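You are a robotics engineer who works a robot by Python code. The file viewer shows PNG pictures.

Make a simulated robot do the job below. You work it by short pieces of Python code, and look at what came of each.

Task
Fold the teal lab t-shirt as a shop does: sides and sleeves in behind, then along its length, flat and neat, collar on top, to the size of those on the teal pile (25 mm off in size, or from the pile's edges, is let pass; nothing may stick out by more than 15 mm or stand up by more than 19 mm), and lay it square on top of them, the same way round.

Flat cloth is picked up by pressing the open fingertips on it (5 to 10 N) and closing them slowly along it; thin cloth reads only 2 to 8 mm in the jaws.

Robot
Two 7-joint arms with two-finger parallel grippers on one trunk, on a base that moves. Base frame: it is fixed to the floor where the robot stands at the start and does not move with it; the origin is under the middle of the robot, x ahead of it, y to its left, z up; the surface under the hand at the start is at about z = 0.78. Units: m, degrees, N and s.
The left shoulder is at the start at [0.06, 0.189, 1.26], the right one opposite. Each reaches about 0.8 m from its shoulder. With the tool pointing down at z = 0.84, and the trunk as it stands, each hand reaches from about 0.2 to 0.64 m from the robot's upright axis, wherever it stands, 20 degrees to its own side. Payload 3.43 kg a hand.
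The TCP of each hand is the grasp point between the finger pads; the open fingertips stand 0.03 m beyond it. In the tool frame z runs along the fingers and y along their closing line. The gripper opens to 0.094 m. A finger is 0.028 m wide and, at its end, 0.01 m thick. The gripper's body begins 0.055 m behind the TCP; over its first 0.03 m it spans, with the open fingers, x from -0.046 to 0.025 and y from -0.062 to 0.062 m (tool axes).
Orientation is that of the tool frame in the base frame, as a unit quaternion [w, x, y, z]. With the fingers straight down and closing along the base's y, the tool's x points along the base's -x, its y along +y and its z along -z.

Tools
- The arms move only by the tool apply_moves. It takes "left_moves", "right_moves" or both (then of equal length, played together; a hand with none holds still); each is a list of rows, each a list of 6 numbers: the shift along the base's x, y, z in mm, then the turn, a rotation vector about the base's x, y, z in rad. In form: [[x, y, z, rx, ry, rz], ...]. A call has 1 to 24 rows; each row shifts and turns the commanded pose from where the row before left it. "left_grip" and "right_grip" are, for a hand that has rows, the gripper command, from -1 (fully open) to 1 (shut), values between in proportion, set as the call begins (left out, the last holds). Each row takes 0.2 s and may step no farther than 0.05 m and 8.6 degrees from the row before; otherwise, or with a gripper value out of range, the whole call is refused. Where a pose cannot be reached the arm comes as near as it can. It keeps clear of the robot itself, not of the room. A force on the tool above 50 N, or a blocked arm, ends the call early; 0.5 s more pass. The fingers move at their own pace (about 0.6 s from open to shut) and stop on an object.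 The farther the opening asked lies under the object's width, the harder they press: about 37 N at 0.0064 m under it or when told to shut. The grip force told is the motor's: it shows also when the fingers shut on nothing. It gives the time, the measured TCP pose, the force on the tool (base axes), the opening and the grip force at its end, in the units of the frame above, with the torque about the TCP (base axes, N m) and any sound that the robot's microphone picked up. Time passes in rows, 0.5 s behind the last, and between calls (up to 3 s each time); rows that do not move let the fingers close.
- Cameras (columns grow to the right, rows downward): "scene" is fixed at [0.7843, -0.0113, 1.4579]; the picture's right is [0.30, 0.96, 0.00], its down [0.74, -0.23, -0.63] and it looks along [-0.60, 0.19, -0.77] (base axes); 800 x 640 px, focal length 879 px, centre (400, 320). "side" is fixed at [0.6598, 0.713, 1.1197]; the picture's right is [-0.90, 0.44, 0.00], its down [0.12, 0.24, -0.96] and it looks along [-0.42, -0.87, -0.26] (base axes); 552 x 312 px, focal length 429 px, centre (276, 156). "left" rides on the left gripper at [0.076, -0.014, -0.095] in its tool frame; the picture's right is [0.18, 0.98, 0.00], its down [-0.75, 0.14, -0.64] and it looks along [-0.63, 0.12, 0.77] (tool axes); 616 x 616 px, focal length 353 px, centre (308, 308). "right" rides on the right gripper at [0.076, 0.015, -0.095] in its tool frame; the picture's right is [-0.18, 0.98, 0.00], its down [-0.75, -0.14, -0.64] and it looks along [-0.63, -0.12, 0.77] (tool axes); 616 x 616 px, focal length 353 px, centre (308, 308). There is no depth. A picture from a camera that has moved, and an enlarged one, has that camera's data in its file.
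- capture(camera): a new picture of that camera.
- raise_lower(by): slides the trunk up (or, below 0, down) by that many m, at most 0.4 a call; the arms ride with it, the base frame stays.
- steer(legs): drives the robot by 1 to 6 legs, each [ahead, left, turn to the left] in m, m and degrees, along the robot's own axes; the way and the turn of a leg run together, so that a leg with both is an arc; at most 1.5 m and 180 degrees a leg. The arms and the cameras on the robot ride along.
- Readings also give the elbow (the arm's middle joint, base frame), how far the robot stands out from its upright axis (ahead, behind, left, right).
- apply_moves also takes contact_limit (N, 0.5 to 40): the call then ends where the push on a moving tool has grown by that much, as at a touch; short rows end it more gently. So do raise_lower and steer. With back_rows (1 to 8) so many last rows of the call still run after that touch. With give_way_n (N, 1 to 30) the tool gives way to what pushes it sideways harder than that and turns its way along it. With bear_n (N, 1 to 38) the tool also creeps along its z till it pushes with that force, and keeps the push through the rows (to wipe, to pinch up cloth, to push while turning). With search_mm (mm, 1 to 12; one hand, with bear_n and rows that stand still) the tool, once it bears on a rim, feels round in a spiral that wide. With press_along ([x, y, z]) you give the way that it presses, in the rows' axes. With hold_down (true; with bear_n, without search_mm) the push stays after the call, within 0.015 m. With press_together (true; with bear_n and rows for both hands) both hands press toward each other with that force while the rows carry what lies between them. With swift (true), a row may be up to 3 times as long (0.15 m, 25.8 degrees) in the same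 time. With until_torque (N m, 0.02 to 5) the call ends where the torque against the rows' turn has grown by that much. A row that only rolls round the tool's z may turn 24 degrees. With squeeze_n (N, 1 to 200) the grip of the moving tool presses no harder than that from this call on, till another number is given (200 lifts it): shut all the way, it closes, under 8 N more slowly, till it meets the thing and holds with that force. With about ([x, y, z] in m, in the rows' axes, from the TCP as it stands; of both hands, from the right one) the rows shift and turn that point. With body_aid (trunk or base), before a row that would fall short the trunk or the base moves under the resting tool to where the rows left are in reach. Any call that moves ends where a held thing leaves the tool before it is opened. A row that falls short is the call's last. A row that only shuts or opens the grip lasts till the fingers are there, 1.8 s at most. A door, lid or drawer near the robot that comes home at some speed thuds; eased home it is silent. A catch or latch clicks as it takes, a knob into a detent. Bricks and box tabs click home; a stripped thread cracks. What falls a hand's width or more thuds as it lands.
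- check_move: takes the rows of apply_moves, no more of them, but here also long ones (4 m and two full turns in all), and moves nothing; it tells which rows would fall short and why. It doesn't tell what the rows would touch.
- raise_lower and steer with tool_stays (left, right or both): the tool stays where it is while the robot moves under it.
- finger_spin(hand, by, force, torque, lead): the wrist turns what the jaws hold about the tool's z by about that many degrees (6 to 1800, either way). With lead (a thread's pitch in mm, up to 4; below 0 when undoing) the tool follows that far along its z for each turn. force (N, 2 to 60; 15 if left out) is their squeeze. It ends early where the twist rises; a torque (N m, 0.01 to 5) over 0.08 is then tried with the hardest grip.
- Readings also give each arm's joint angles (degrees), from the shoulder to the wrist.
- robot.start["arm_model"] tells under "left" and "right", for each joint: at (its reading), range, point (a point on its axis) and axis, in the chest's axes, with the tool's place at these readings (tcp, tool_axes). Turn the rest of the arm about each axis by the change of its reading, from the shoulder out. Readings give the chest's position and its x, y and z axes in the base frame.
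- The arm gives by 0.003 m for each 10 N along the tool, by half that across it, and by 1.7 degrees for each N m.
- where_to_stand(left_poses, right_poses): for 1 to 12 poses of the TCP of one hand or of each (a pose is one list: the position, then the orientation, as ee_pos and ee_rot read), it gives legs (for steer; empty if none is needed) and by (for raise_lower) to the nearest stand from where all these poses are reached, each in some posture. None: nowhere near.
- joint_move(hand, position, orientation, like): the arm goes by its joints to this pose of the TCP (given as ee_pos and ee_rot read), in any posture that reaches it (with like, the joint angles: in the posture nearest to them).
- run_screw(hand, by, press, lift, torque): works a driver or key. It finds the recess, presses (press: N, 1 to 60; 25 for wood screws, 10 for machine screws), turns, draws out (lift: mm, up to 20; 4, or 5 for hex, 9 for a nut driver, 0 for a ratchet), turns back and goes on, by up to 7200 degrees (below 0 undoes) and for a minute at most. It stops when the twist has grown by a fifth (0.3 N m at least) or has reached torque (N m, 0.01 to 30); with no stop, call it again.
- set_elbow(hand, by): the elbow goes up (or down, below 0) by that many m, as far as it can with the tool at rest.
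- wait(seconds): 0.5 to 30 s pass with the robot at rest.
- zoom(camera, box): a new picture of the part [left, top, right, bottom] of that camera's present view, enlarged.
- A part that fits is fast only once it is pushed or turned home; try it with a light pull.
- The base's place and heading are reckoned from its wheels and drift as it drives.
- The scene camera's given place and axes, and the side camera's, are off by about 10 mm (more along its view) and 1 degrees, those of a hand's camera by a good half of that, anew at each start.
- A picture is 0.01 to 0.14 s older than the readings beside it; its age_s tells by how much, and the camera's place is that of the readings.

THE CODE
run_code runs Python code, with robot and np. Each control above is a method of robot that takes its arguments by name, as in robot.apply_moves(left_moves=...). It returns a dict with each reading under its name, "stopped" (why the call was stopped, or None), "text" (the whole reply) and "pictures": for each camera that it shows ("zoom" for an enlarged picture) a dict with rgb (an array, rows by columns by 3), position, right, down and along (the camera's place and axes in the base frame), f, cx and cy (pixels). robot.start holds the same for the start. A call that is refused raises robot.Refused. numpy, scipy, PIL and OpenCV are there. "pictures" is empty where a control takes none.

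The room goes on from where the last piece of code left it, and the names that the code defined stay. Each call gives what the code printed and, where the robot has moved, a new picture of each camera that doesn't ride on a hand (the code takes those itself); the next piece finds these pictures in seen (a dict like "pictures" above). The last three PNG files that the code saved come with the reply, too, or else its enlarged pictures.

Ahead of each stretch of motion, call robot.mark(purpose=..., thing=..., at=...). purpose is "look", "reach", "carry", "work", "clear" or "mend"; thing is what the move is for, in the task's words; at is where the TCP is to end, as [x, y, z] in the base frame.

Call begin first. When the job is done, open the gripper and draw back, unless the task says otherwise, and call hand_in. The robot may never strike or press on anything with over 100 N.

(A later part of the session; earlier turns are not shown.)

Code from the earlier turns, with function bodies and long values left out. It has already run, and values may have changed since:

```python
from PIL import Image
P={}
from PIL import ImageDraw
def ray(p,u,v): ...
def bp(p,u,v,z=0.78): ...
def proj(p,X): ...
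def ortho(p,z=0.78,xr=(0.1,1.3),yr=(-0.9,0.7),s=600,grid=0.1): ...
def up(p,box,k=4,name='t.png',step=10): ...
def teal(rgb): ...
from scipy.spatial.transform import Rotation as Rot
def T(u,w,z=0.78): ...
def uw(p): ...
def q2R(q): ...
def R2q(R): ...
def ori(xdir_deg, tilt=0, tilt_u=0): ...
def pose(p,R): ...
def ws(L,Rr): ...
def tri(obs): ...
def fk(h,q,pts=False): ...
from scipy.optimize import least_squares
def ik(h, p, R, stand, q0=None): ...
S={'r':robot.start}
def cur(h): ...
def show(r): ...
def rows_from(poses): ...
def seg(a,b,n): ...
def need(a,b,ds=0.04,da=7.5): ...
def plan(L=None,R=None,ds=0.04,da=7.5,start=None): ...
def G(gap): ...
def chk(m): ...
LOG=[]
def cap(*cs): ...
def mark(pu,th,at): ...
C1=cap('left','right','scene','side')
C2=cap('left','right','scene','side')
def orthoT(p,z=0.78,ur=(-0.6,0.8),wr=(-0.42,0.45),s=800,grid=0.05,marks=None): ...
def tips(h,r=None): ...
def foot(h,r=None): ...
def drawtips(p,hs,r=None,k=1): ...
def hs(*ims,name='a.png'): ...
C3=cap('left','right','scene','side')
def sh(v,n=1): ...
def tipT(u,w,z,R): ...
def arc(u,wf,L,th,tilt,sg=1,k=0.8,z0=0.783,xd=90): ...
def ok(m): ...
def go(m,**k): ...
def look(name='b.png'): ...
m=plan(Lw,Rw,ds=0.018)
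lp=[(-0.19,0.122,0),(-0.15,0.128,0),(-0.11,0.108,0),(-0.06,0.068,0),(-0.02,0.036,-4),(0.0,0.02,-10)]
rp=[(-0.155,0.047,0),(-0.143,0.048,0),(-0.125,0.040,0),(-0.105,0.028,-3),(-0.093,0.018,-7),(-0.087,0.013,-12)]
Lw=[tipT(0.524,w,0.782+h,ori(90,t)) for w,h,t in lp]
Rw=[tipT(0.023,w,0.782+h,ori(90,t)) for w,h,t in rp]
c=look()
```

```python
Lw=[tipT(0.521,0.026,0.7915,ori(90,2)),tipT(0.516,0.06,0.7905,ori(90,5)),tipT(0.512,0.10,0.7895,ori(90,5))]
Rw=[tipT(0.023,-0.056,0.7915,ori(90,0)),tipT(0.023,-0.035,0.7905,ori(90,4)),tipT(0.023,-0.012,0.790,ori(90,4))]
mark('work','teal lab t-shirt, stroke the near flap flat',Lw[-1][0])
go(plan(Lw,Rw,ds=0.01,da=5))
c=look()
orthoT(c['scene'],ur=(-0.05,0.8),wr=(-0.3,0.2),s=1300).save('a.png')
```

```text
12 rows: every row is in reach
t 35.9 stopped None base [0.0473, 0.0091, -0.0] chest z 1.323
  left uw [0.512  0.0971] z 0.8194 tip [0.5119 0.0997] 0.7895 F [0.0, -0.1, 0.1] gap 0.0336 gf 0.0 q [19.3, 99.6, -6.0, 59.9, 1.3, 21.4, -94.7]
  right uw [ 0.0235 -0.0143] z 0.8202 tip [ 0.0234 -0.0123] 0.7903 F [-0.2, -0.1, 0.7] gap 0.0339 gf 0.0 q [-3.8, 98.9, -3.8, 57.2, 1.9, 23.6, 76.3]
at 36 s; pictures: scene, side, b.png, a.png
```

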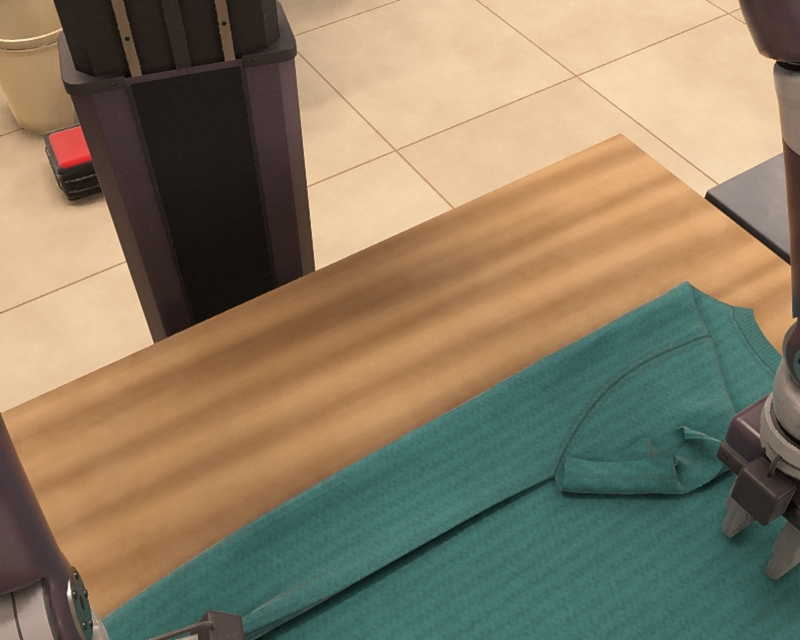

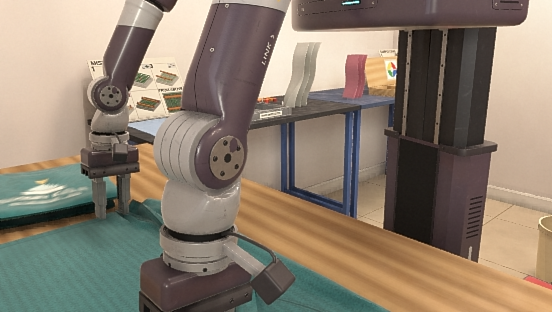

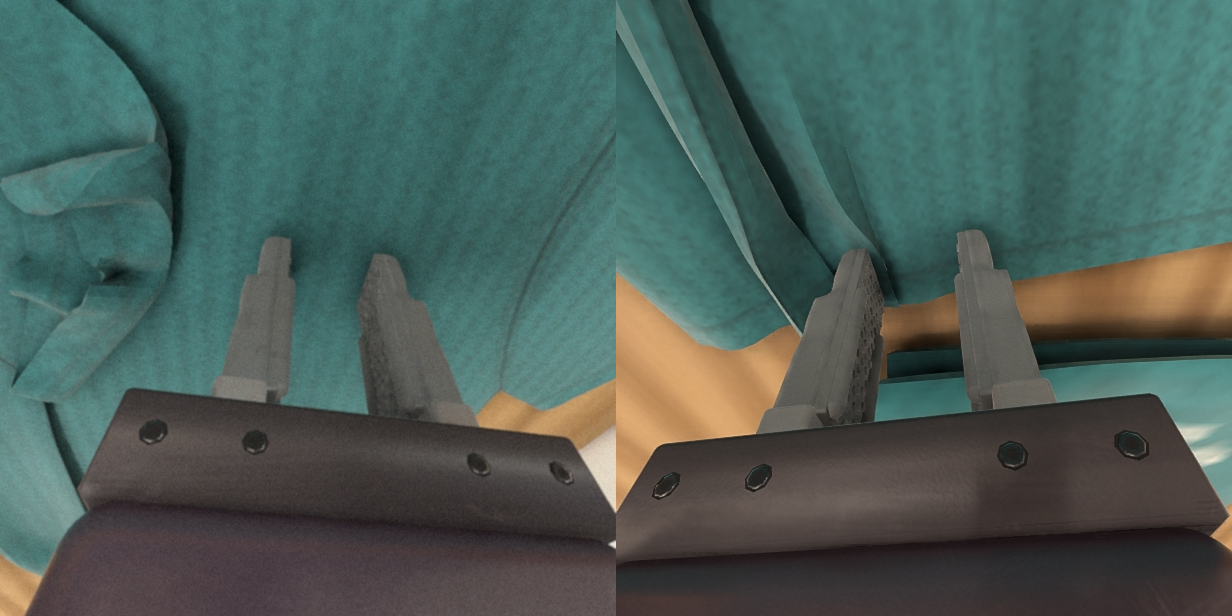

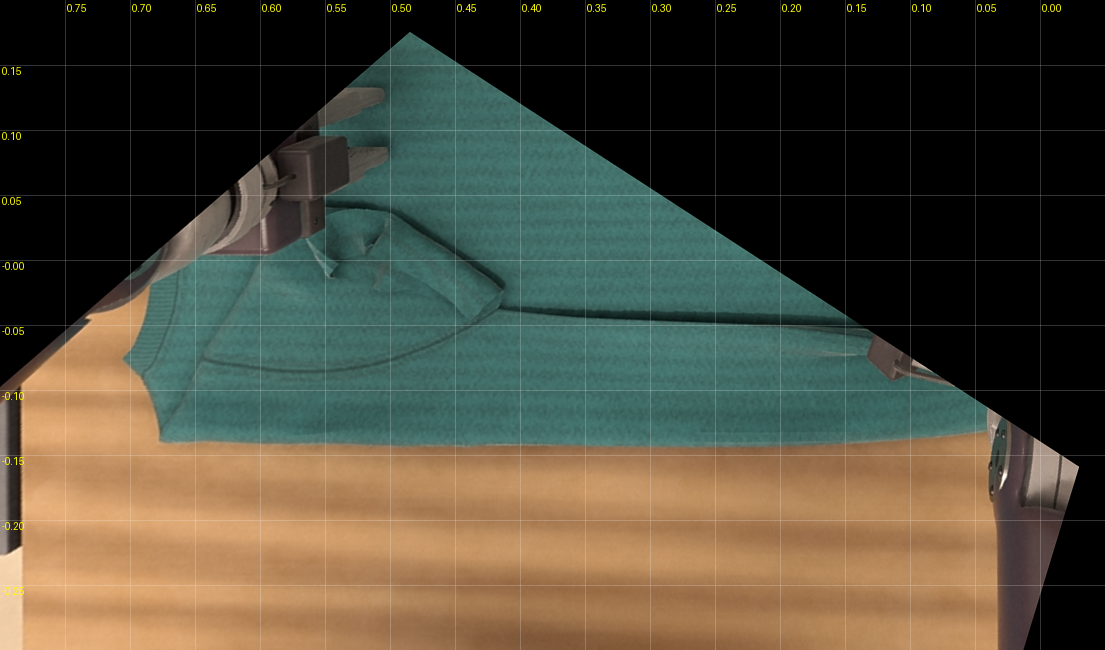

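```python
robot.zoom(camera='side',box=[70,160,210,260])
robot.zoom(camera='scene',box=[540,370,760,540])
robot.zoom(camera='right',box=[0,100,320,420])
```

```text
at 36 s; pictures: 121_zoom.png, 122_zoom.png, 123_zoom.png
```

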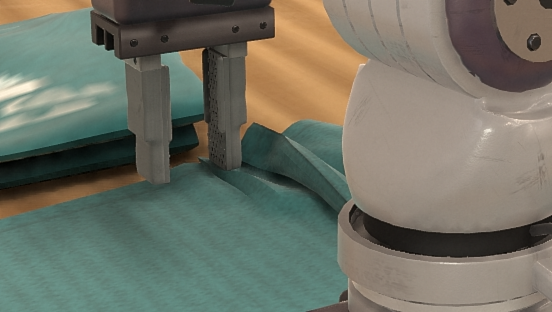

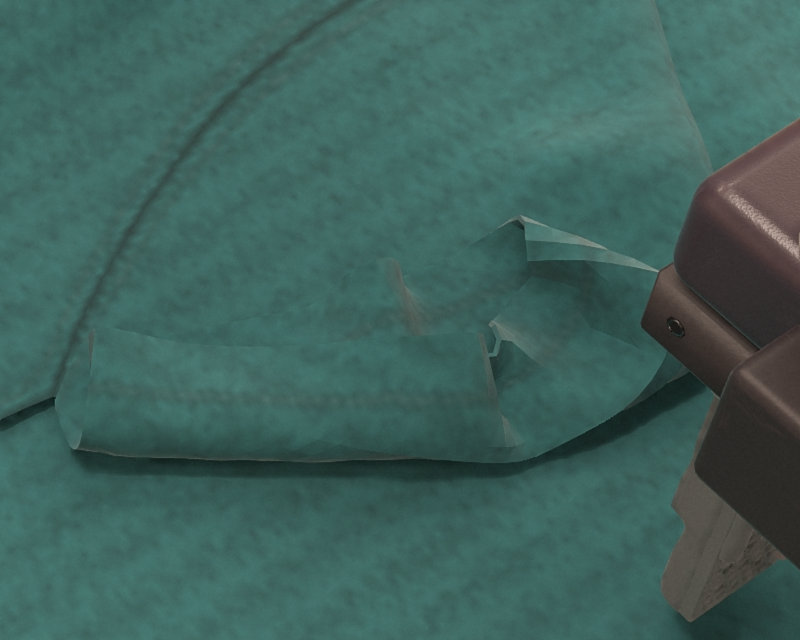

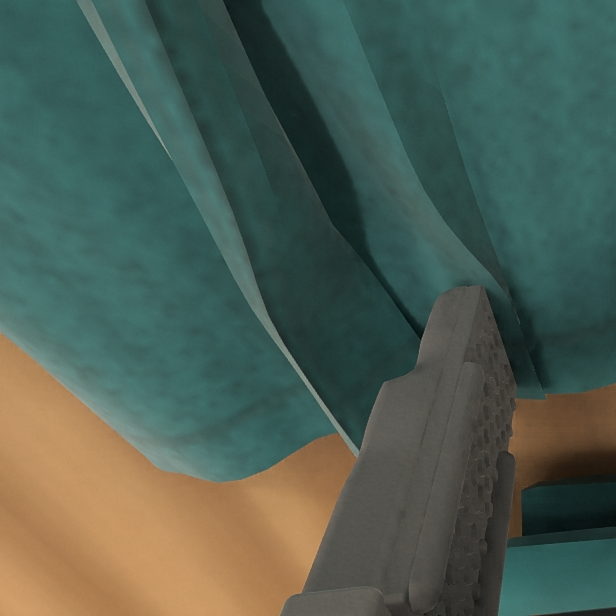

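```python
Rw=[tipT(0.023,-0.016,0.7865,ori(90,4)),tipT(0.023,-0.021,0.7840,ori(90,4)),tipT(0.023,-0.026,0.7835,ori(90,4)),tipT(0.023,-0.024,0.81,ori(90,3)),tipT(0.03,-0.04,0.85,ori(90,0))]
Lw=[tipT(0.515,0.095,0.80,ori(90,4)),tipT(0.52,0.08,0.82,ori(90,2)),tipT(0.525,0.055,0.835,ori(90,0)),tipT(0.53,0.03,0.84,ori(90,0)),tipT(0.535,0.0,0.84,ori(90,0))]
mark('mend','teal lab t-shirt, wrinkle at the near hem corner',Rw[2][0])
go(plan(Lw,Rw,ds=0.025,da=5))
c=look()
orthoT(c['scene'],ur=(-0.05,0.8),wr=(-0.3,0.2),s=1300).save('a.png')
robot.zoom(camera='side',box=[70,160,210,260]);
```

```text
8 rows: every row is in reach
t 38.3 stopped None base [0.0473, 0.0091, -0.0] chest z 1.323
  left uw [ 5.345e-01 -1.000e-04] z 0.87 tip [ 5.346e-01 -1.000e-04] 0.84 F [0.2, -0.1, 0.1] gap 0.0336 gf 0.1 q [23.2, 78.6, 4.0, 89.8, -0.8, 7.4, -96.6]
  right uw [ 0.0293 -0.0404] z 0.8801 tip [ 0.0294 -0.0403] 0.8501 F [-0.1, -0.2, 0.1] gap 0.0339 gf 0.0 q [-4.1, 83.6, 0.3, 73.6, 0.5, 22.2, 77.8]
at 38 s; pictures: scene, side, b.png, a.png
```

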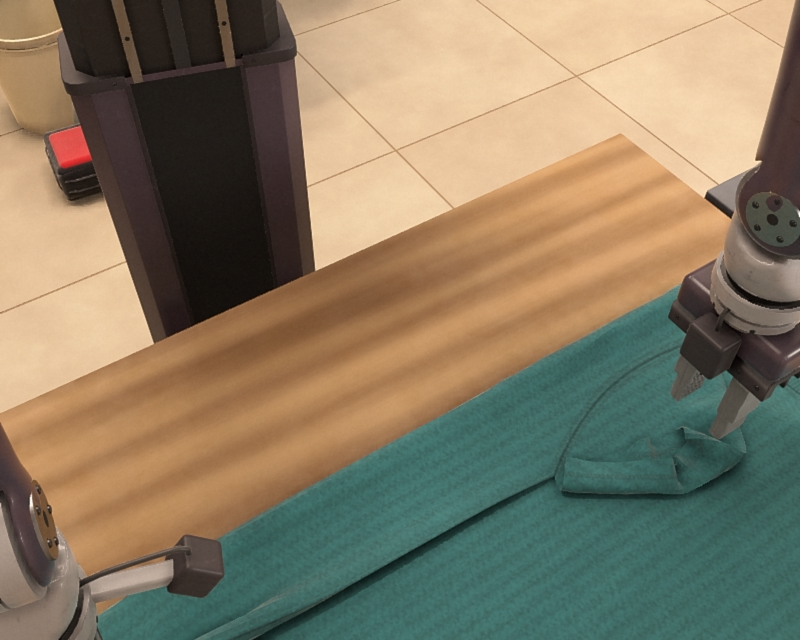

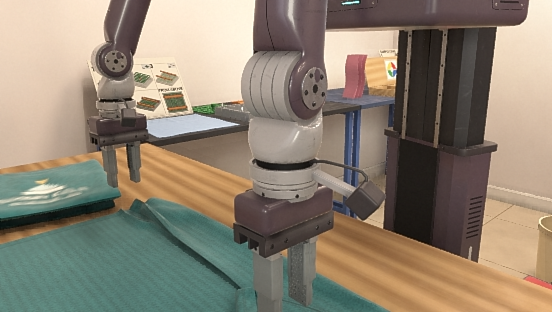

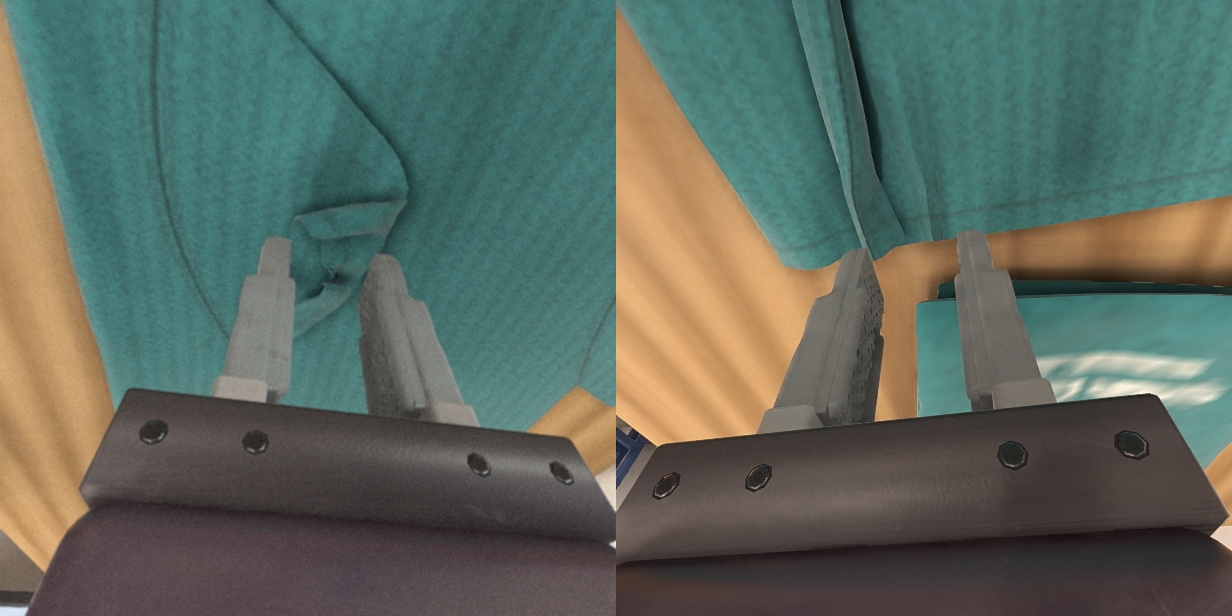

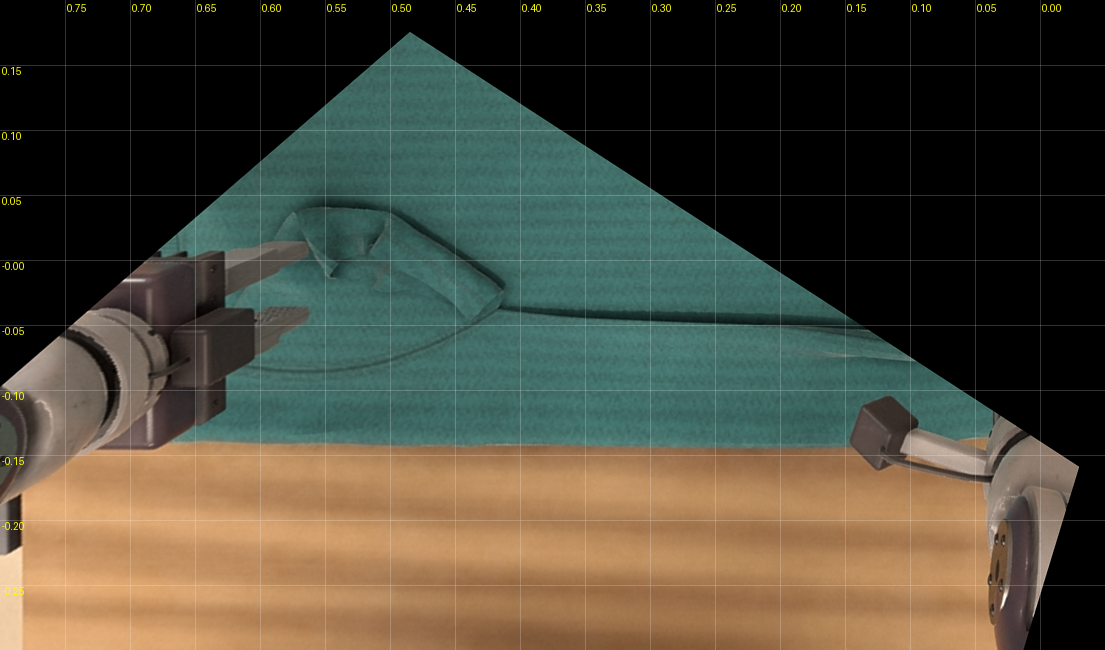

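```python
za=robot.zoom(camera='side',box=[90,175,230,275])['pictures']['zoom']
zb=robot.zoom(camera='right',box=[120,80,340,300])['pictures']['zoom']
zc=robot.zoom(camera='left',box=[230,140,450,360])['pictures']['zoom']
zd=robot.zoom(camera='scene',box=[620,390,770,510])['pictures']['zoom']
up(za,(0,0,552,312),2,'a.png',20)
hs(up(zb,(0,0,616,616),1,None,20),up(zc,(0,0,616,616),1,None,20),name='b.png')
up(zd,(0,0,800,640),1,'c.png',20)
```

```text
at 38 s; pictures: a.png, b.png, c.png
```

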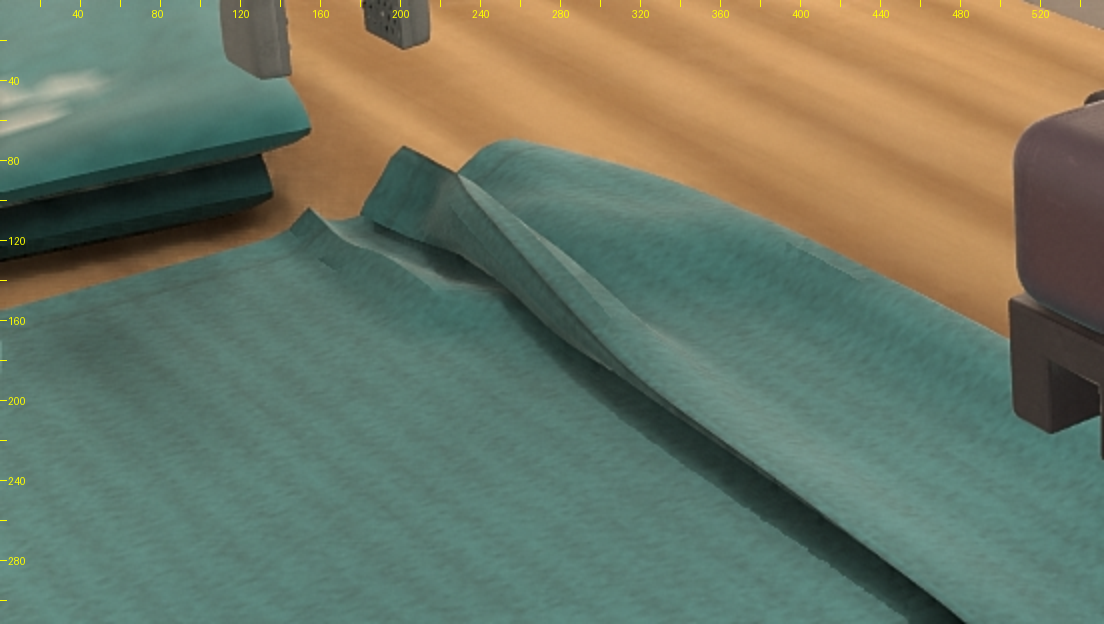

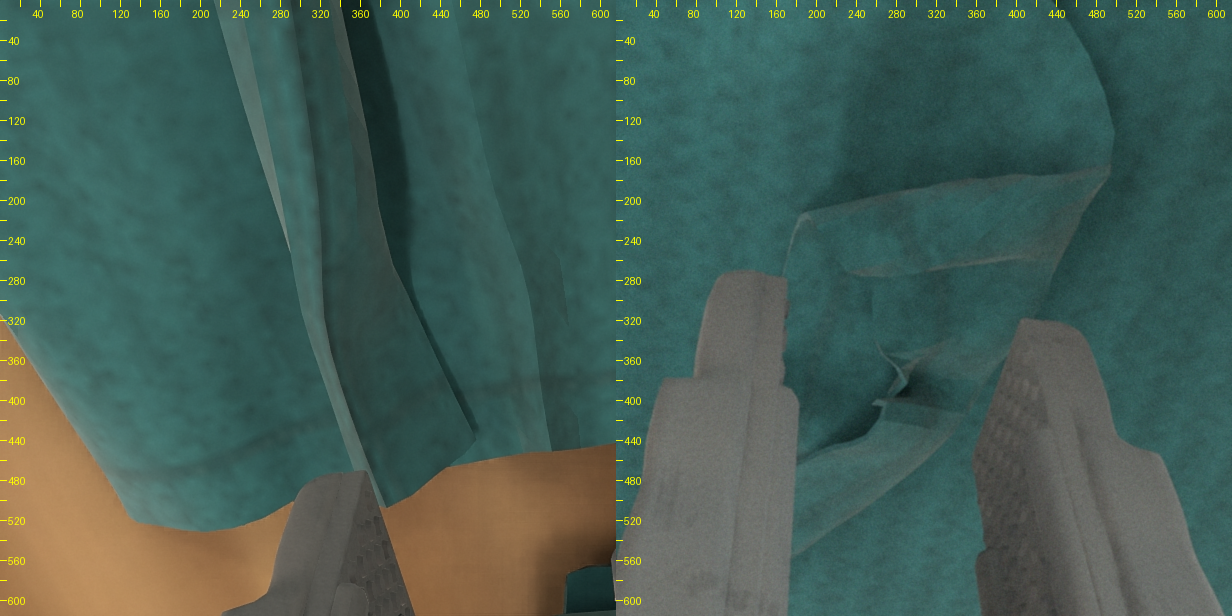

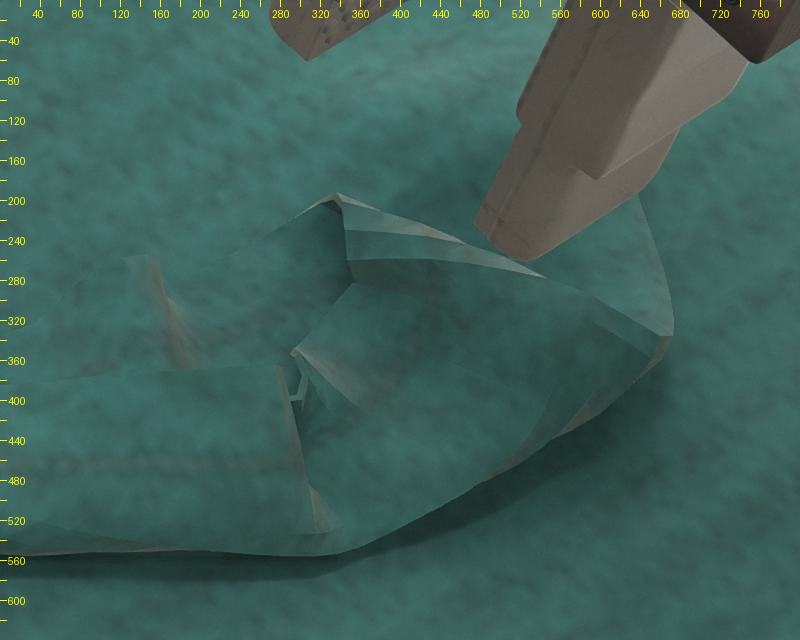

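```python
def crops(items,k=6,r=22,name='a.png',cols=5):
    ims=[]
    for lab,p,u,v in items:
        l,t=int(u)-r,int(v)-r
        I=Image.fromarray(p['rgb']).crop((l,t,l+2*r,t+2*r)).resize((2*r*k,2*r*k),Image.BICUBIC)
        d=ImageDraw.Draw(I); x,y=(u-l)*k,(v-t)*k
        d.ellipse([x-2,y-2,x+2,y+2],fill=(255,0,0)); d.text((3,3),f'{lab} {u},{v}',fill=(255,255,0))
        for j in range(-20,21,5):
            d.line([(x+j*k,2*r*k-5),(x+j*k,2*r*k)],fill=(255,255,0)); d.line([(0,y+j*k),(5,y+j*k)],fill=(255,255,0))
        ims.append(I)
    w=2*r*k+4; M=Image.new('RGB',(w*cols,w*((len(ims)+cols-1)//cols)))
    for i,I in enumerate(ims): M.paste(I,((i%cols)*w,(i//cols)*w))
    M.save(name)
V={'P':P,'C1':C1,'C2':C2,'C3':C3}
SO=[('hemN','P','right',97,117),('hemN','C1','right',121.5,104),('hemN','C2','right',254,286),('hemN','P','side',206,188.5),
('hemF','P','right',315,393),('hemF','C1','right',315,368),('hemF','P','left',36,420),
('col','P','left',529,200),('col','C1','left',503,177),('col','P','scene',759,310),
('sh','P','left',501,33),('sh','C1','left',472,30),('sh','P','scene',620,253),
('pit','C1','left',200,2),('pit','P','scene',420,317),('pit','P','side',348,249),
('slU','P','scene',380,296),('slU','P','side',358,235),('slU','C2','left',320,402),
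('pitF','P','right',573,319),('pitF','C1','right',551,293),('pitF','C1','left',283,380),
('slUF','P','right',561,344),('slUF','C1','right',545,320),('slUF','C1','left',277,399)]
crops([(f'{n} {a} {b}',V[a][b],u,v) for n,a,b,u,v in SO],k=5,r=22,name='a.png')
FO=[('P','left',216,228),('P','left',215,283),('P','left',443,266),('P','left',420,312),('C2','left',278,236),('C2','left',277,277),('C2','left',388,256),('C2','left',369,305),
('P','right',178,261),('P','right',203,312),('P','right',421,220),('P','right',420,272),('C2','right',237,251),('C2','right',258,303),('C2','right',353,230),('C2','right',355,280)]
crops([(f'{a} {b}',V[a][b],u,v) for a,b,u,v in FO],k=6,r=25,name='b.png',cols=4)
```

```text
at 38 s; pictures: a.png, b.png
```

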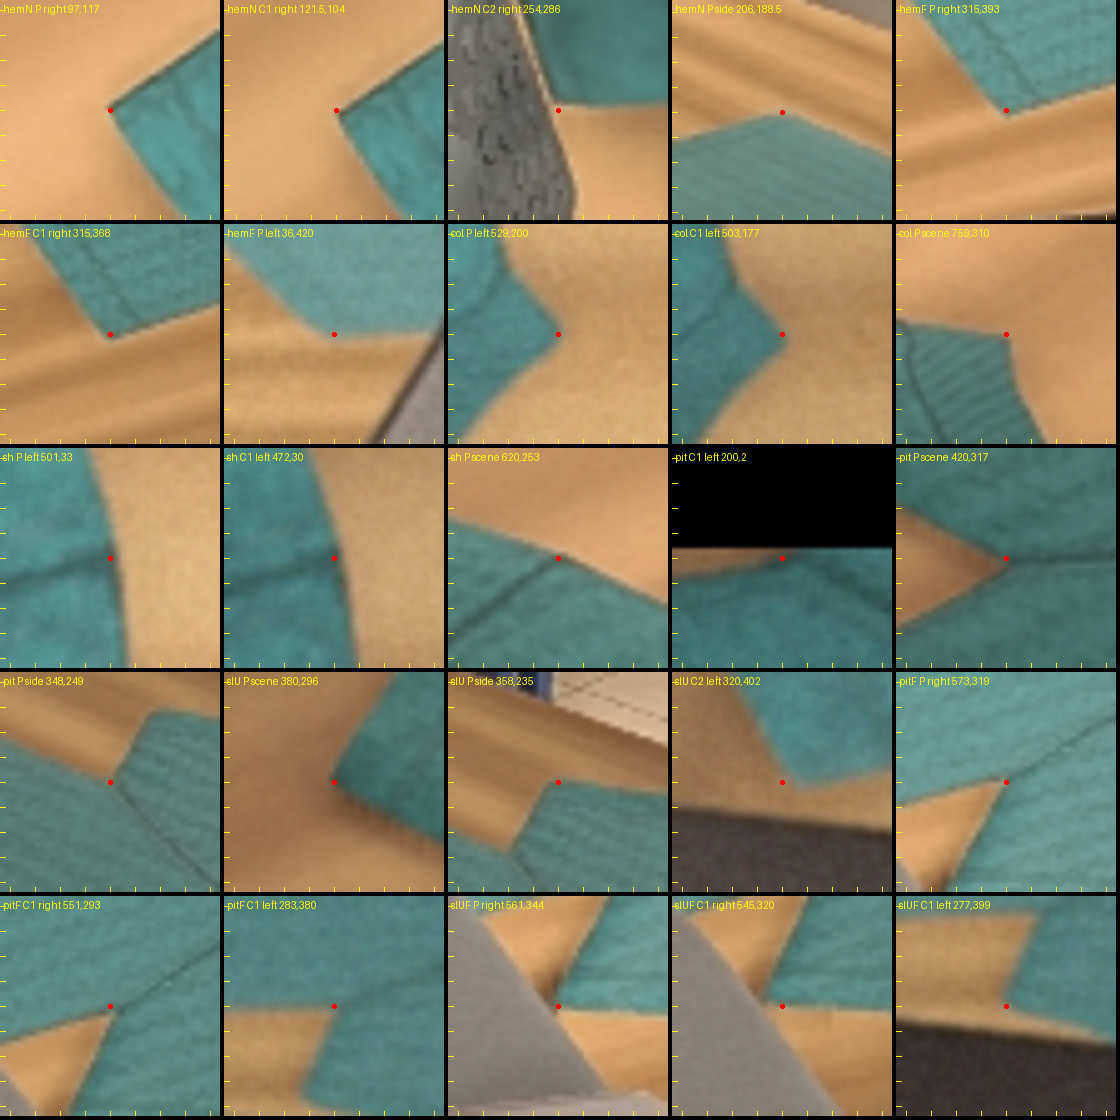

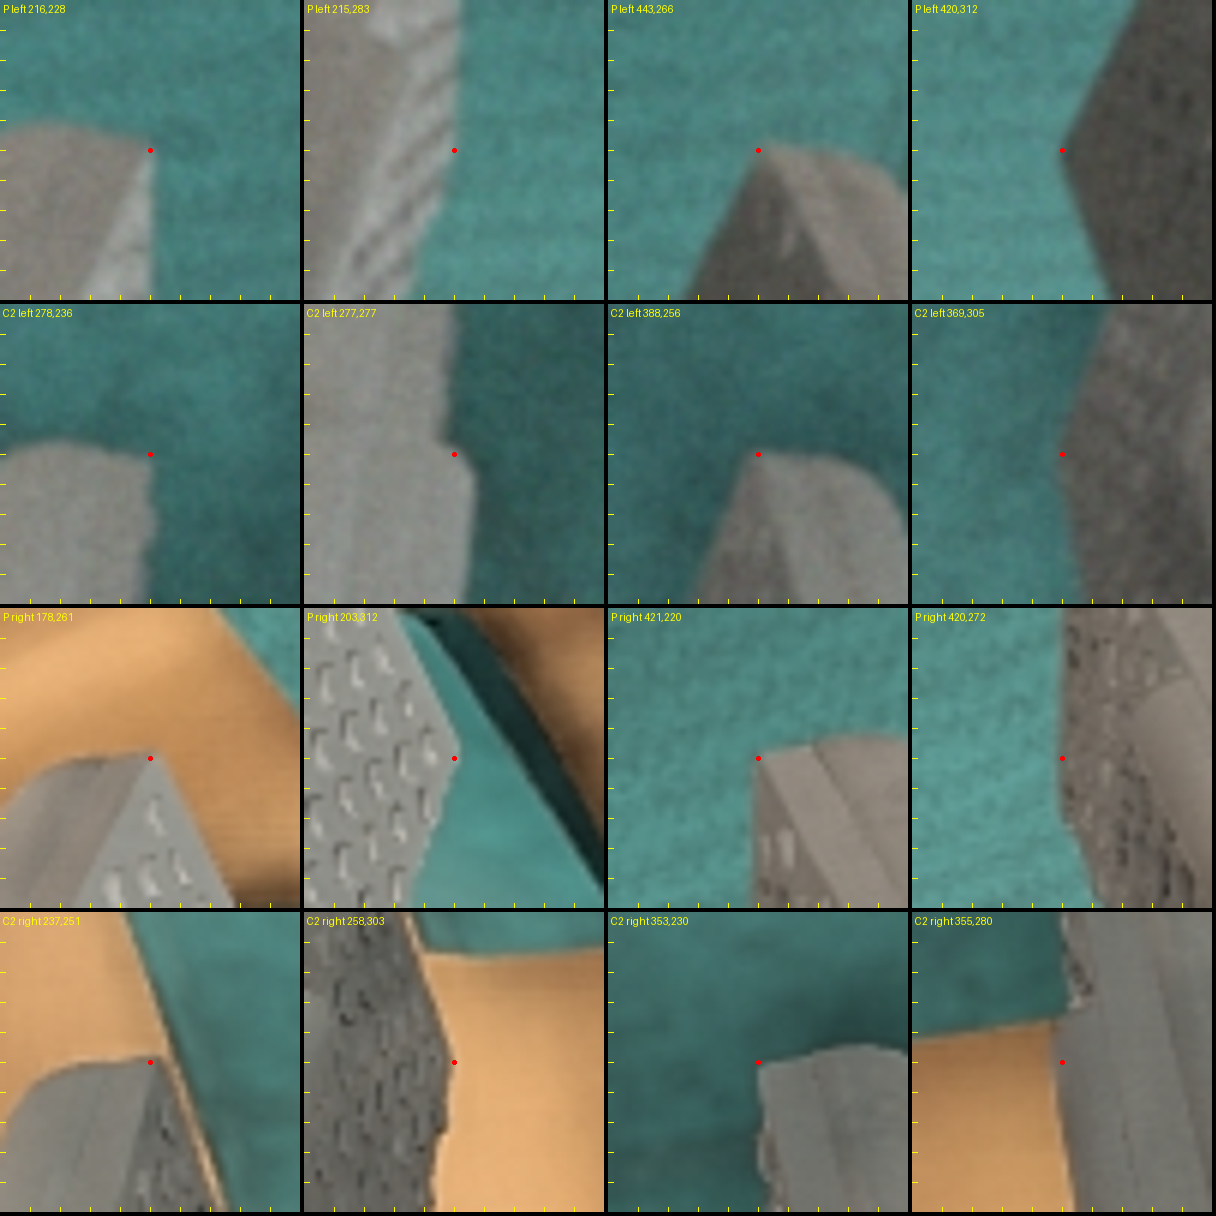

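```python
SO=[('hemN','P','right',96.2,116.3),('hemN','C1','right',121.2,104.2),('hemN','C2','right',253.5,285),('hemN','P','side',206,188.3),
('hemF','P','right',315,394.5),('hemF','C1','right',314.7,369.3),('hemF','P','left',34,421),
('col','P','left',530.3,200.5),('col','C1','left',504.5,178),('col','P','scene',759.5,310.3),
('sh','P','left',502,33.5),('sh','C1','left',473,30.3),('sh','P','scene',620.5,252),
('pit','C1','left',203,1.5),('pit','P','scene',421.5,318),('pit','P','side',348,249.3),
('slU','P','scene',379,296),('slU','P','side',356.5,234.5),('slU','C2','left',322.5,403.5),
('pitF','P','right',573,318.7),('pitF','C1','right',552,294),('pitF','C1','left',283.5,380.5),
('slUF','P','right',559.5,344.3),('slUF','C1','right',541,319.3),('slUF','C1','left',276,399)]
FO=[('P','left',-1,1,216.5,227),('P','left',-1,-1,214.5,287),('P','left',1,1,443.5,264.5),('P','left',1,-1,419.7,313),('C2','left',-1,1,278.3,236.5),('C2','left',1,1,386.5,255.5),('C2','left',1,-1,368,306),
('P','right',-1,1,179,259.7),('P','right',-1,-1,204,310.5),('P','right',1,1,420.5,219.5),('P','right',1,-1,419.5,279),('C2','right',-1,1,238.5,250),('C2','right',-1,-1,258,303),('C2','right',1,1,353,231)]
SC={'left':[(153.5,431.5),(256.5,441.5),(480.5,464.5),(562.5,473)],'right':[(49.5,484.5),(141.5,477.5),(396.5,455),(515,444.5)]}
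RD={'P':robot.start,'C1':LOG[0][0],'C2':LOG[1][0],'C3':LOG[2][0]}
# fingertip centres (lower end) in the fixed cameras
XO=[('C2','left','scene',1,481,238.5),('C3','left','scene',1,477.5,251.5),('C3','right','scene',1,45,577),('C2','left','side',1,420.5,249),('C3','left','side',1,420,262),('C2','right','side',1,192,187),('C2','right','side',-1,212.5,182.5)]
cams=['left','right','scene','side']; names=sorted({s[0] for s in SO})
def fix(p,d,dt=0):
    B=np.stack([p['right'],p['down'],p['along']],1); B2=B@Rot.from_rotvec(d[3:]).as_matrix()
    q=dict(p); q['position']=np.array(p['position'])+B@d[:3]+dt; q['right'],q['down'],q['along']=B2.T; return q
def unpack(x):
    return dict(zip(cams,x[:24].reshape(4,6))),dict(zip(names,x[24:24+2*len(names)].reshape(-1,2))),x[-20:-12],x[-12:].reshape(2,2,3)
def resid(x):
    D,Pt,g,E=unpack(x); r=[]
    def err(h,v): return E[('left','right').index(h)][0 if v in('P','C1') else 1]
    for n,v,c,a,b in SO:
        p=fix(V[v][c],D[c],err(c,v) if c in('left','right') else 0); r+=list((proj(p,np.r_[Pt[n],0.7815])[0]-[a,b])/0.8)
    for v,h,sy,sx,a,b in FO:
        rd=RD[v]; X=np.array(rd[h+'_ee_pos'])+q2R(rd[h+'_ee_rot']).apply([g[0] if sx>0 else -g[1],sy*(rd[h+'_finger_gap']/2+g[3]),g[2]])
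        r+=list((proj(fix(V[v][h],D[h]),X)[0]-[a,b])/1.0)
    for h in SC:
        rd=RD['P']
        for y,(a,b) in zip((-g[6],-g[7],g[7],g[6]),SC[h]):
            X=np.array(rd[h+'_ee_pos'])+q2R(rd[h+'_ee_rot']).apply([g[4],y,g[5]]); r+=list((proj(fix(P[h],D[h]),X)[0]-[a,b])/1.0)
    for v,h,c,sy,a,b in XO:
        rd=RD[v]; X=np.array(rd[h+'_ee_pos'])+err(h,v)+q2R(rd[h+'_ee_rot']).apply([0,sy*(rd[h+'_finger_gap']/2+0.006),0.03]); r+=list((proj(fix(V[v][c],D[c]),X)[0]-[a,b])/2.0)
    for c in cams:
        s=(0.006,0.011) if c in('left','right') else (0.01,0.018); r+=list(D[c][:3]/s[0])+list(D[c][3:]/s[1])
    r+=list((g[:4]-[0.012,0.012,0.03,0])/[0.003,0.003,0.001,0.001])+list(E.ravel()/0.002)+list((E[:,0]-E[:,1]).ravel()/0.002)
    return np.array(r)
x0=np.r_[np.zeros(24),np.concatenate([bp(V[[s for s in SO if s[0]==n][0][1]][[s for s in SO if s[0]==n][0][2]],*[s for s in SO if s[0]==n][0][3:])[:2] for n in names]),[0.012,0.012,0.03,0,0.015,-0.06,0.05,0.025],np.zeros(12)]
s=least_squares(resid,x0,loss='soft_l1',x_scale=0.005); CAL,Pt,g,E=unpack(s.x)
np.set_printoptions(suppress=True,precision=4,linewidth=160)
for c in cams: print(c,CAL[c][:3]*1000,np.degrees(CAL[c][3:]))
print(g,E*1000,sep='\n'); print({n:uw(Pt[n]) for n in names}); print(np.round(s.fun[:2*(len(SO)+len(FO)+8+len(XO))],1))
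```

```text
left [-8.0315 -5.7881 -8.8769] [-0.062  -0.3781 -0.0448]
right [ 0.8015 -6.1133 -0.979 ] [-0.1702  0.1542 -0.1196]
scene [-0.9782 -0.2146 10.5147] [ 0.1966  0.0964 -0.0051]
side [ 0.3126 -0.7305 17.1702] [0.2261 0.7698 0.8934]
[ 0.0145  0.0135  0.03    0.0009  0.0257 -0.0648  0.039   0.0214]
[[[ 0.8238 -1.1649  0.2258]
  [ 0.4997  1.6414 -1.6261]]

 [[-1.4757  0.441  -0.1911]
  [ 0.2978 -0.4197 -0.19  ]]]
{'col': array([ 0.7091, -0.0757]), 'hemF': array([0.0052, 0.244 ]), 'hemN': array([ 0.0048, -0.2507]), 'pit': array([ 0.4215, -0.2498]), 'pitF': array([0.4194, 0.2464]), 'sh': array([ 0.6487, -0.2097]), 'slU': array([ 0.4016, -0.2976]), 'slUF': array([0.4   , 0.2962])}
[-0.  -0.4  0.1  0.3  0.2  0.1  1.2  0.1 -0.3 -0.2 -0.4 -0.4  0.4  0.6  0.5 -0.  -0.2  1.  -0.5 -0.3 -0.1 -0.8 -0.4  0.1  1.9  0.4  0.   0.   0.1  0.4  0.6
 -1.1 -0.5 -0.  -0.2  1.5  0.1 -0.3  0.5 -0.3  0.1  0.2 -1.   0.3  0.4  0.  -0.3  0.2 -0.1 -0.2 -1.1 -1.3 -0.1 -4.8 -0.2 -0.4 -1.3 -0.1  1.6  1.5  1.8  0.5
  0.8  0.3 -0.4 -1.4 -0.1 -0.4 -0.3 -0.6 -0.7  0.1  0.9  1.   0.3  1.3  0.5  1.6  0.6 -0.2 -0.5  0.3 -0.6  0.1  0.3  0.1 -0.5  0.9  0.3 -0.3  0.2 -0.3 -0.2
 -0.3 -0.7 -0.7  0.  -0.2  0.3 -0.2 -0.6  0.1 -0.5  0.  -1.2 -0.1 -1.  -0.6]
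at 38 s; pictures: none, as the robot has not moved
```

```python
def cap(*cs):
    o={}
    for c_ in cs: o[c_]=fix(robot.capture(camera=c_)['pictures'][c_],CAL[c_])
    LOG.append((S['r'],o)); return o
def zm(cam,box): return fix(robot.zoom(camera=cam,box=[int(b) for b in box])['pictures']['zoom'],CAL[cam])
def triT(obs):
    X,e=tri(obs); return uw(X),X[2],e
fa,fb,fc,fd=fix(za,CAL['side']),fix(zb,CAL['right']),fix(zc,CAL['left']),fix(zd,CAL['scene'])
print('tip',triT([(fc,190,213),(fd,336,193)]))
print('fold corner',triT([(fc,495,168),(fd,673,335)]))
print('cross pleat',triT([(fc,260,402),(fd,297,348)]))
print('hem crest',triT([(fb,384,507),(fa,202,73)]))
print('hem edge corner',triT([(fb,445,466),(fa,181,107)]))
print('hem body wrinkle',triT([(fb,551,451),(fa,154,104)]))
print('hem crease bulge',triT([(fb,200,531),(fa,252,70)]))
c=cap('left','right','scene','side')
hs(drawtips(c['scene'],['left','right']),drawtips(c['side'],['left','right']),name='c.png')
hs(orthoT(c['left'],z=0.79,ur=(0.40,0.62),wr=(-0.1,0.1),s=2700,grid=0.02,marks=foot('left')),orthoT(c['right'],z=0.785,ur=(-0.06,0.16),wr=(-0.17,0.03),s=2700,grid=0.02,marks=foot('right')))
```

```text
tip (array([ 0.5389, -0.0146]), np.float64(0.7947), [0.0008, 0.0008])
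fold corner (array([0.5603, 0.0362]), np.float64(0.801), [0.001, 0.001])
cross pleat (array([0.506, 0.006]), np.float64(0.8049), [0.0012, 0.0012])
hem crest (array([ 0.0126, -0.0719]), np.float64(0.8058), [0.0021, 0.0021])
hem edge corner (array([ 0.0063, -0.0602]), np.float64(0.7837), [0.0001, 0.0001])
hem body wrinkle (array([ 0.0127, -0.0381]), np.float64(0.794), [0.0021, 0.0021])
hem crease bulge (array([ 0.0072, -0.1123]), np.float64(0.7963), [0.0005, 0.0005])
at 38 s; pictures: c.png, a.png
```

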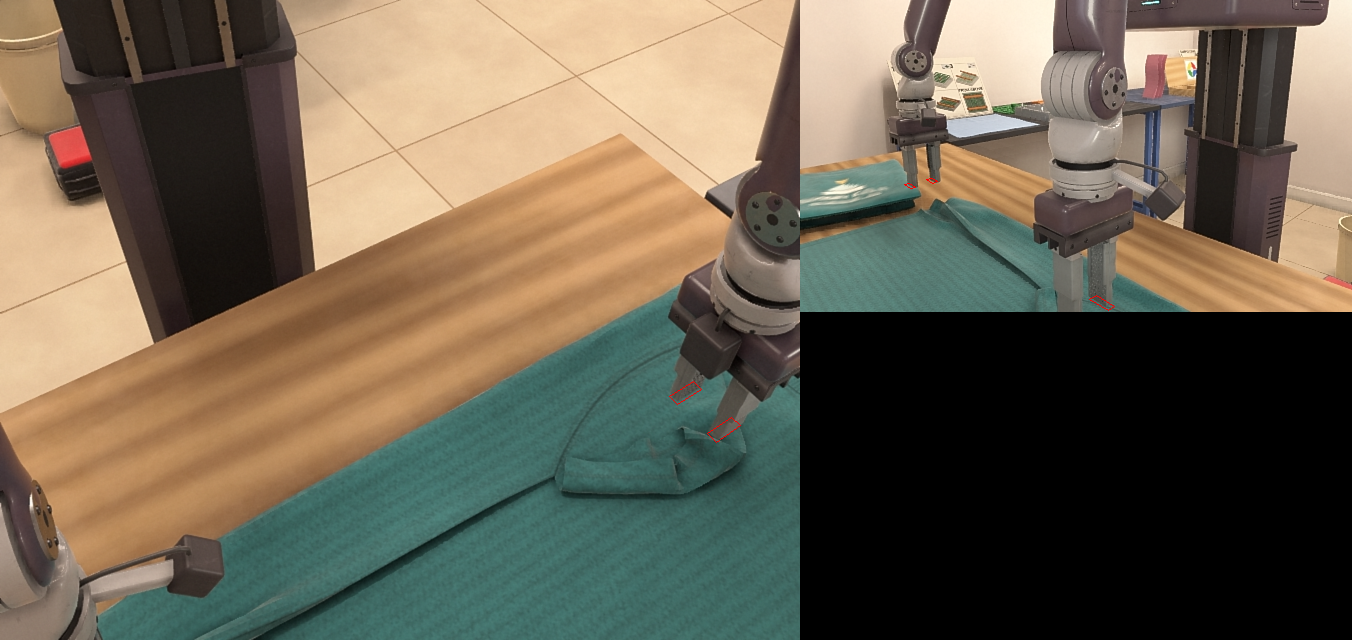

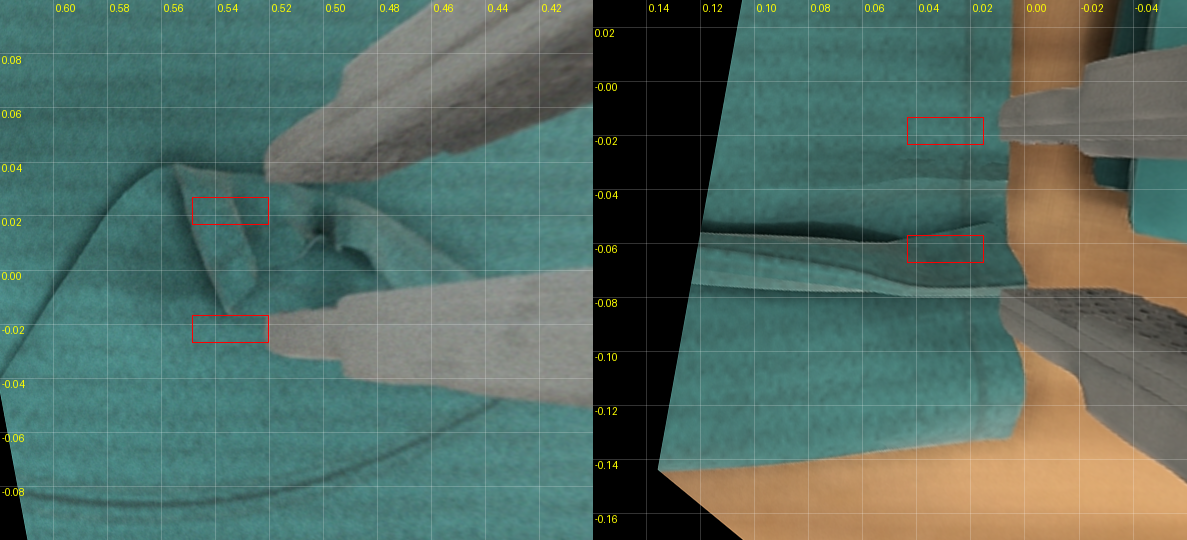

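```python
Lw=[tipT(0.534,-0.009,0.812,ori(90,8)),tipT(0.534,-0.009,0.7915,ori(90,8))]
Rw=[tipT(0.026,-0.071,0.82,ori(90,0)),tipT(0.026,-0.071,0.793,ori(90,0))]
mark('mend','teal lab t-shirt, curled sleeve tip and hem edge',Lw[-1][0])
go(plan(Lw,Rw,ds=0.012,da=4))
c=look()
hs(Image.fromarray(zm('scene',[620,390,770,510])['rgb']),Image.fromarray(zm('side',[90,175,230,275])['rgb']),name='a.png');
```

```text
7 rows: every row is in reach
t 40.4 stopped None base [0.0473, 0.0091, -0.0] chest z 1.3151
  left uw [ 0.5346 -0.012 ] z 0.8218 tip [ 0.5344 -0.0079] 0.7921 F [0.2, 0.0, 0.1] gap 0.0336 gf 0.1 q [24.1, 65.1, 47.4, 59.8, -83.1, -1.4, -15.5]
  right uw [ 0.0258 -0.0703] z 0.8228 tip [ 0.0259 -0.0703] 0.7928 F [-0.1, -0.5, -0.1] gap 0.0339 gf 0.1 q [-2.8, 89.0, 2.8, 71.6, 0.6, 16.3, 76.4]
at 40 s; pictures: scene, side, b.png, a.png
```

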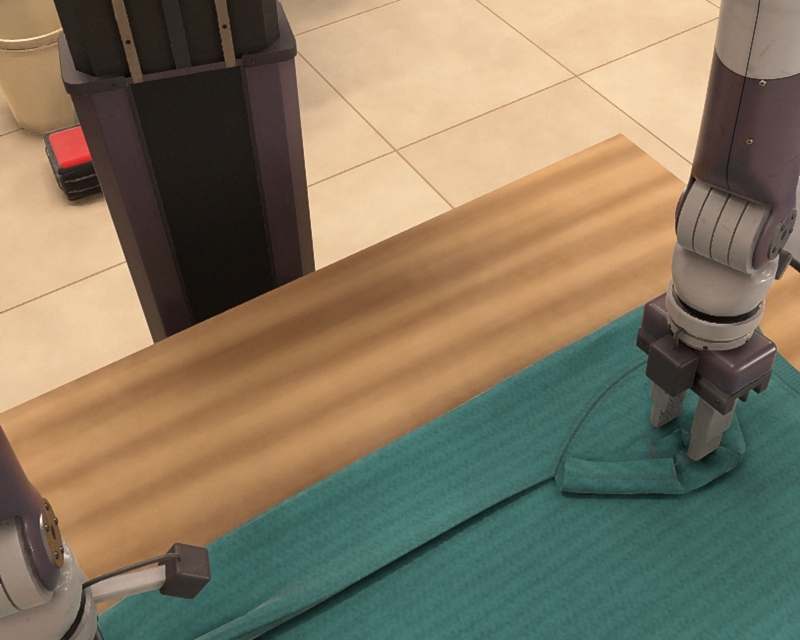

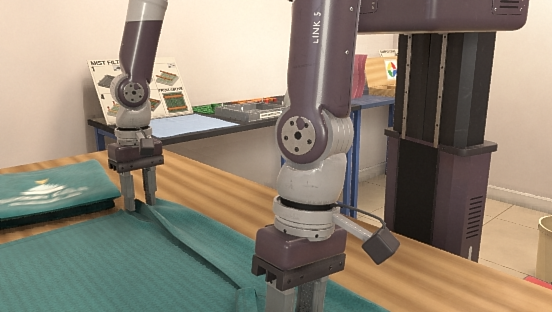

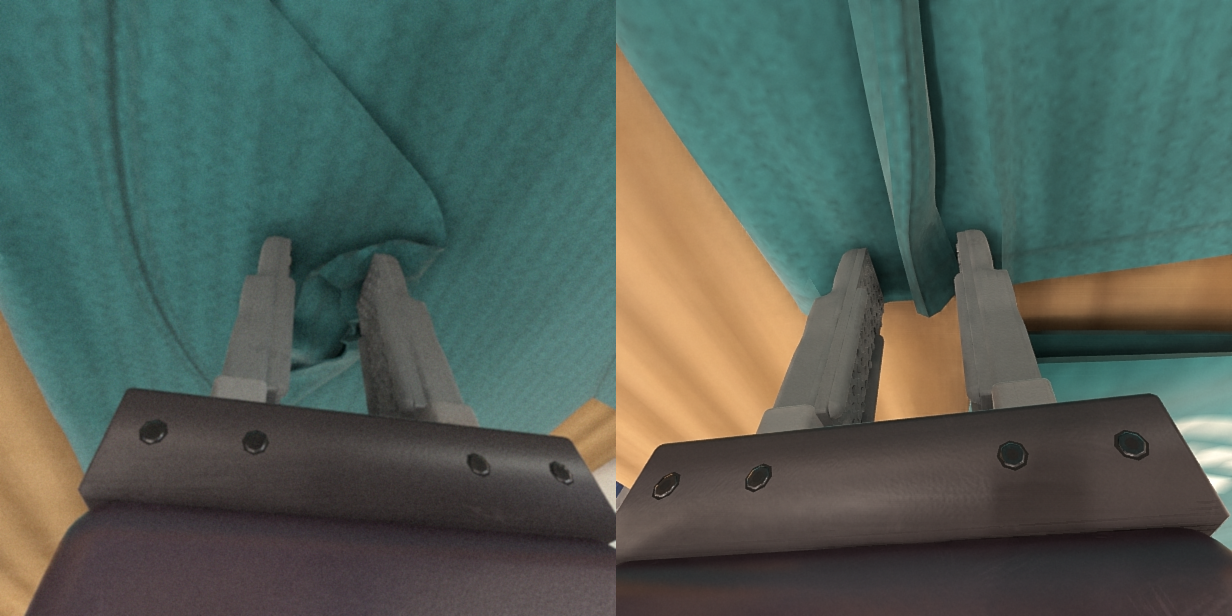

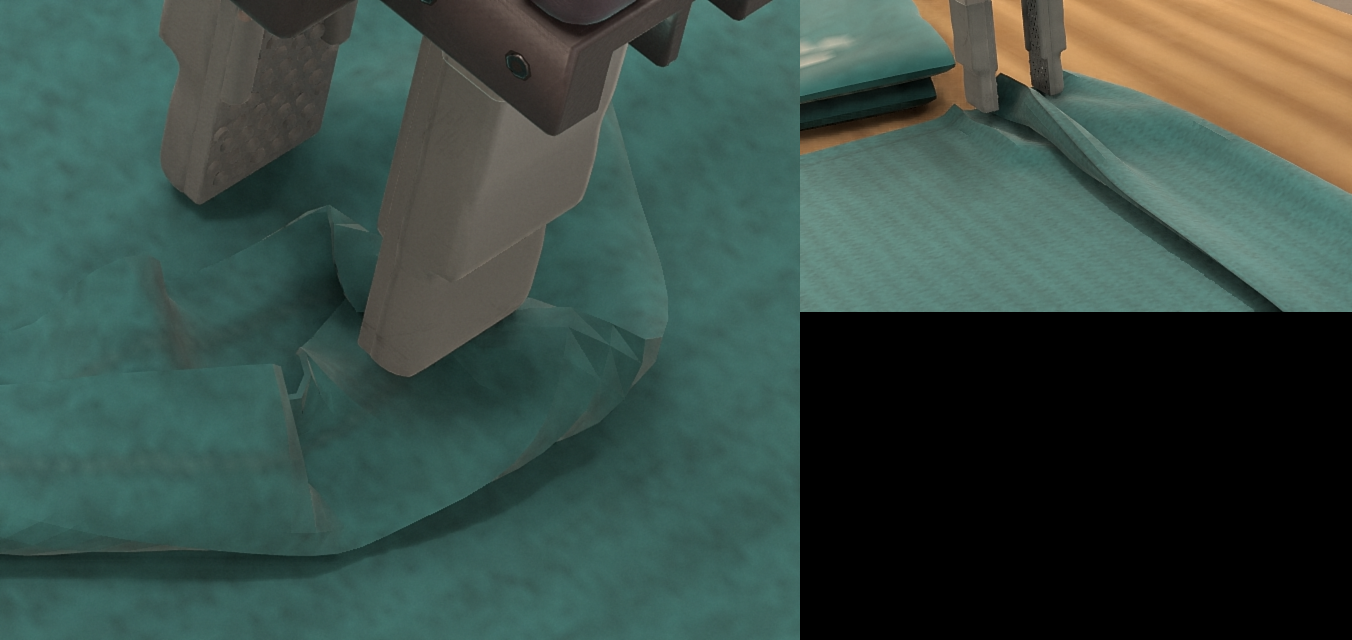

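```python
Lw=[tipT(0.5345,-0.006,0.7895,ori(90,8))]
m=plan(Lw,[cur('right')],ds=0.012)
go(m,left_grip=G(0.024),right_grip=G(0.02))
m=plan([tipT(0.5345,0.0,0.7885,ori(90,8))],[cur('right')],ds=0.003)
go(m,left_grip=1,right_grip=1)
c=look()
hs(Image.fromarray(zm('scene',[620,390,770,510])['rgb']),Image.fromarray(zm('side',[90,175,230,275])['rgb']),name='a.png');
```

```text
1 rows: every row is in reach
t 41.2 stopped None base [0.0473, 0.0091, -0.0] chest z 1.3151
  left uw [ 0.5341 -0.0105] z 0.8188 tip [ 0.5342 -0.0063] 0.7891 F [0.2, -0.1, 0.3] gap 0.0234 gf 0.2 q [23.8, 65.7, 47.6, 58.7, -82.6, -1.0, -15.4]
  right uw [ 0.0256 -0.0709] z 0.8232 tip [ 0.0256 -0.0709] 0.7932 F [-0.1, -0.4, 0.3] gap 0.0199 gf 0.1 q [-2.8, 88.9, 2.9, 71.8, 0.5, 16.3, 76.5]
3 rows: every row is in reach
t 42.3 stopped None base [0.0473, 0.0091, -0.0] chest z 1.3151
  left uw [ 0.5343 -0.0049] z 0.8185 tip [ 0.5343 -0.0006] 0.7888 F [0.2, 0.0, 0.5] gap 0.0021 gf 37.1 q [23.9, 67.3, 44.4, 60.2, -82.5, -1.2, -15.1]
  right uw [ 0.0259 -0.0704] z 0.8229 tip [ 0.0259 -0.0705] 0.7929 F [-0.4, -0.1, 1.0] gap 0.0028 gf 9.7 q [-2.9, 89.1, 2.7, 71.4, 0.2, 16.7, 76.9]
at 42 s; pictures: scene, side, b.png, a.png
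```

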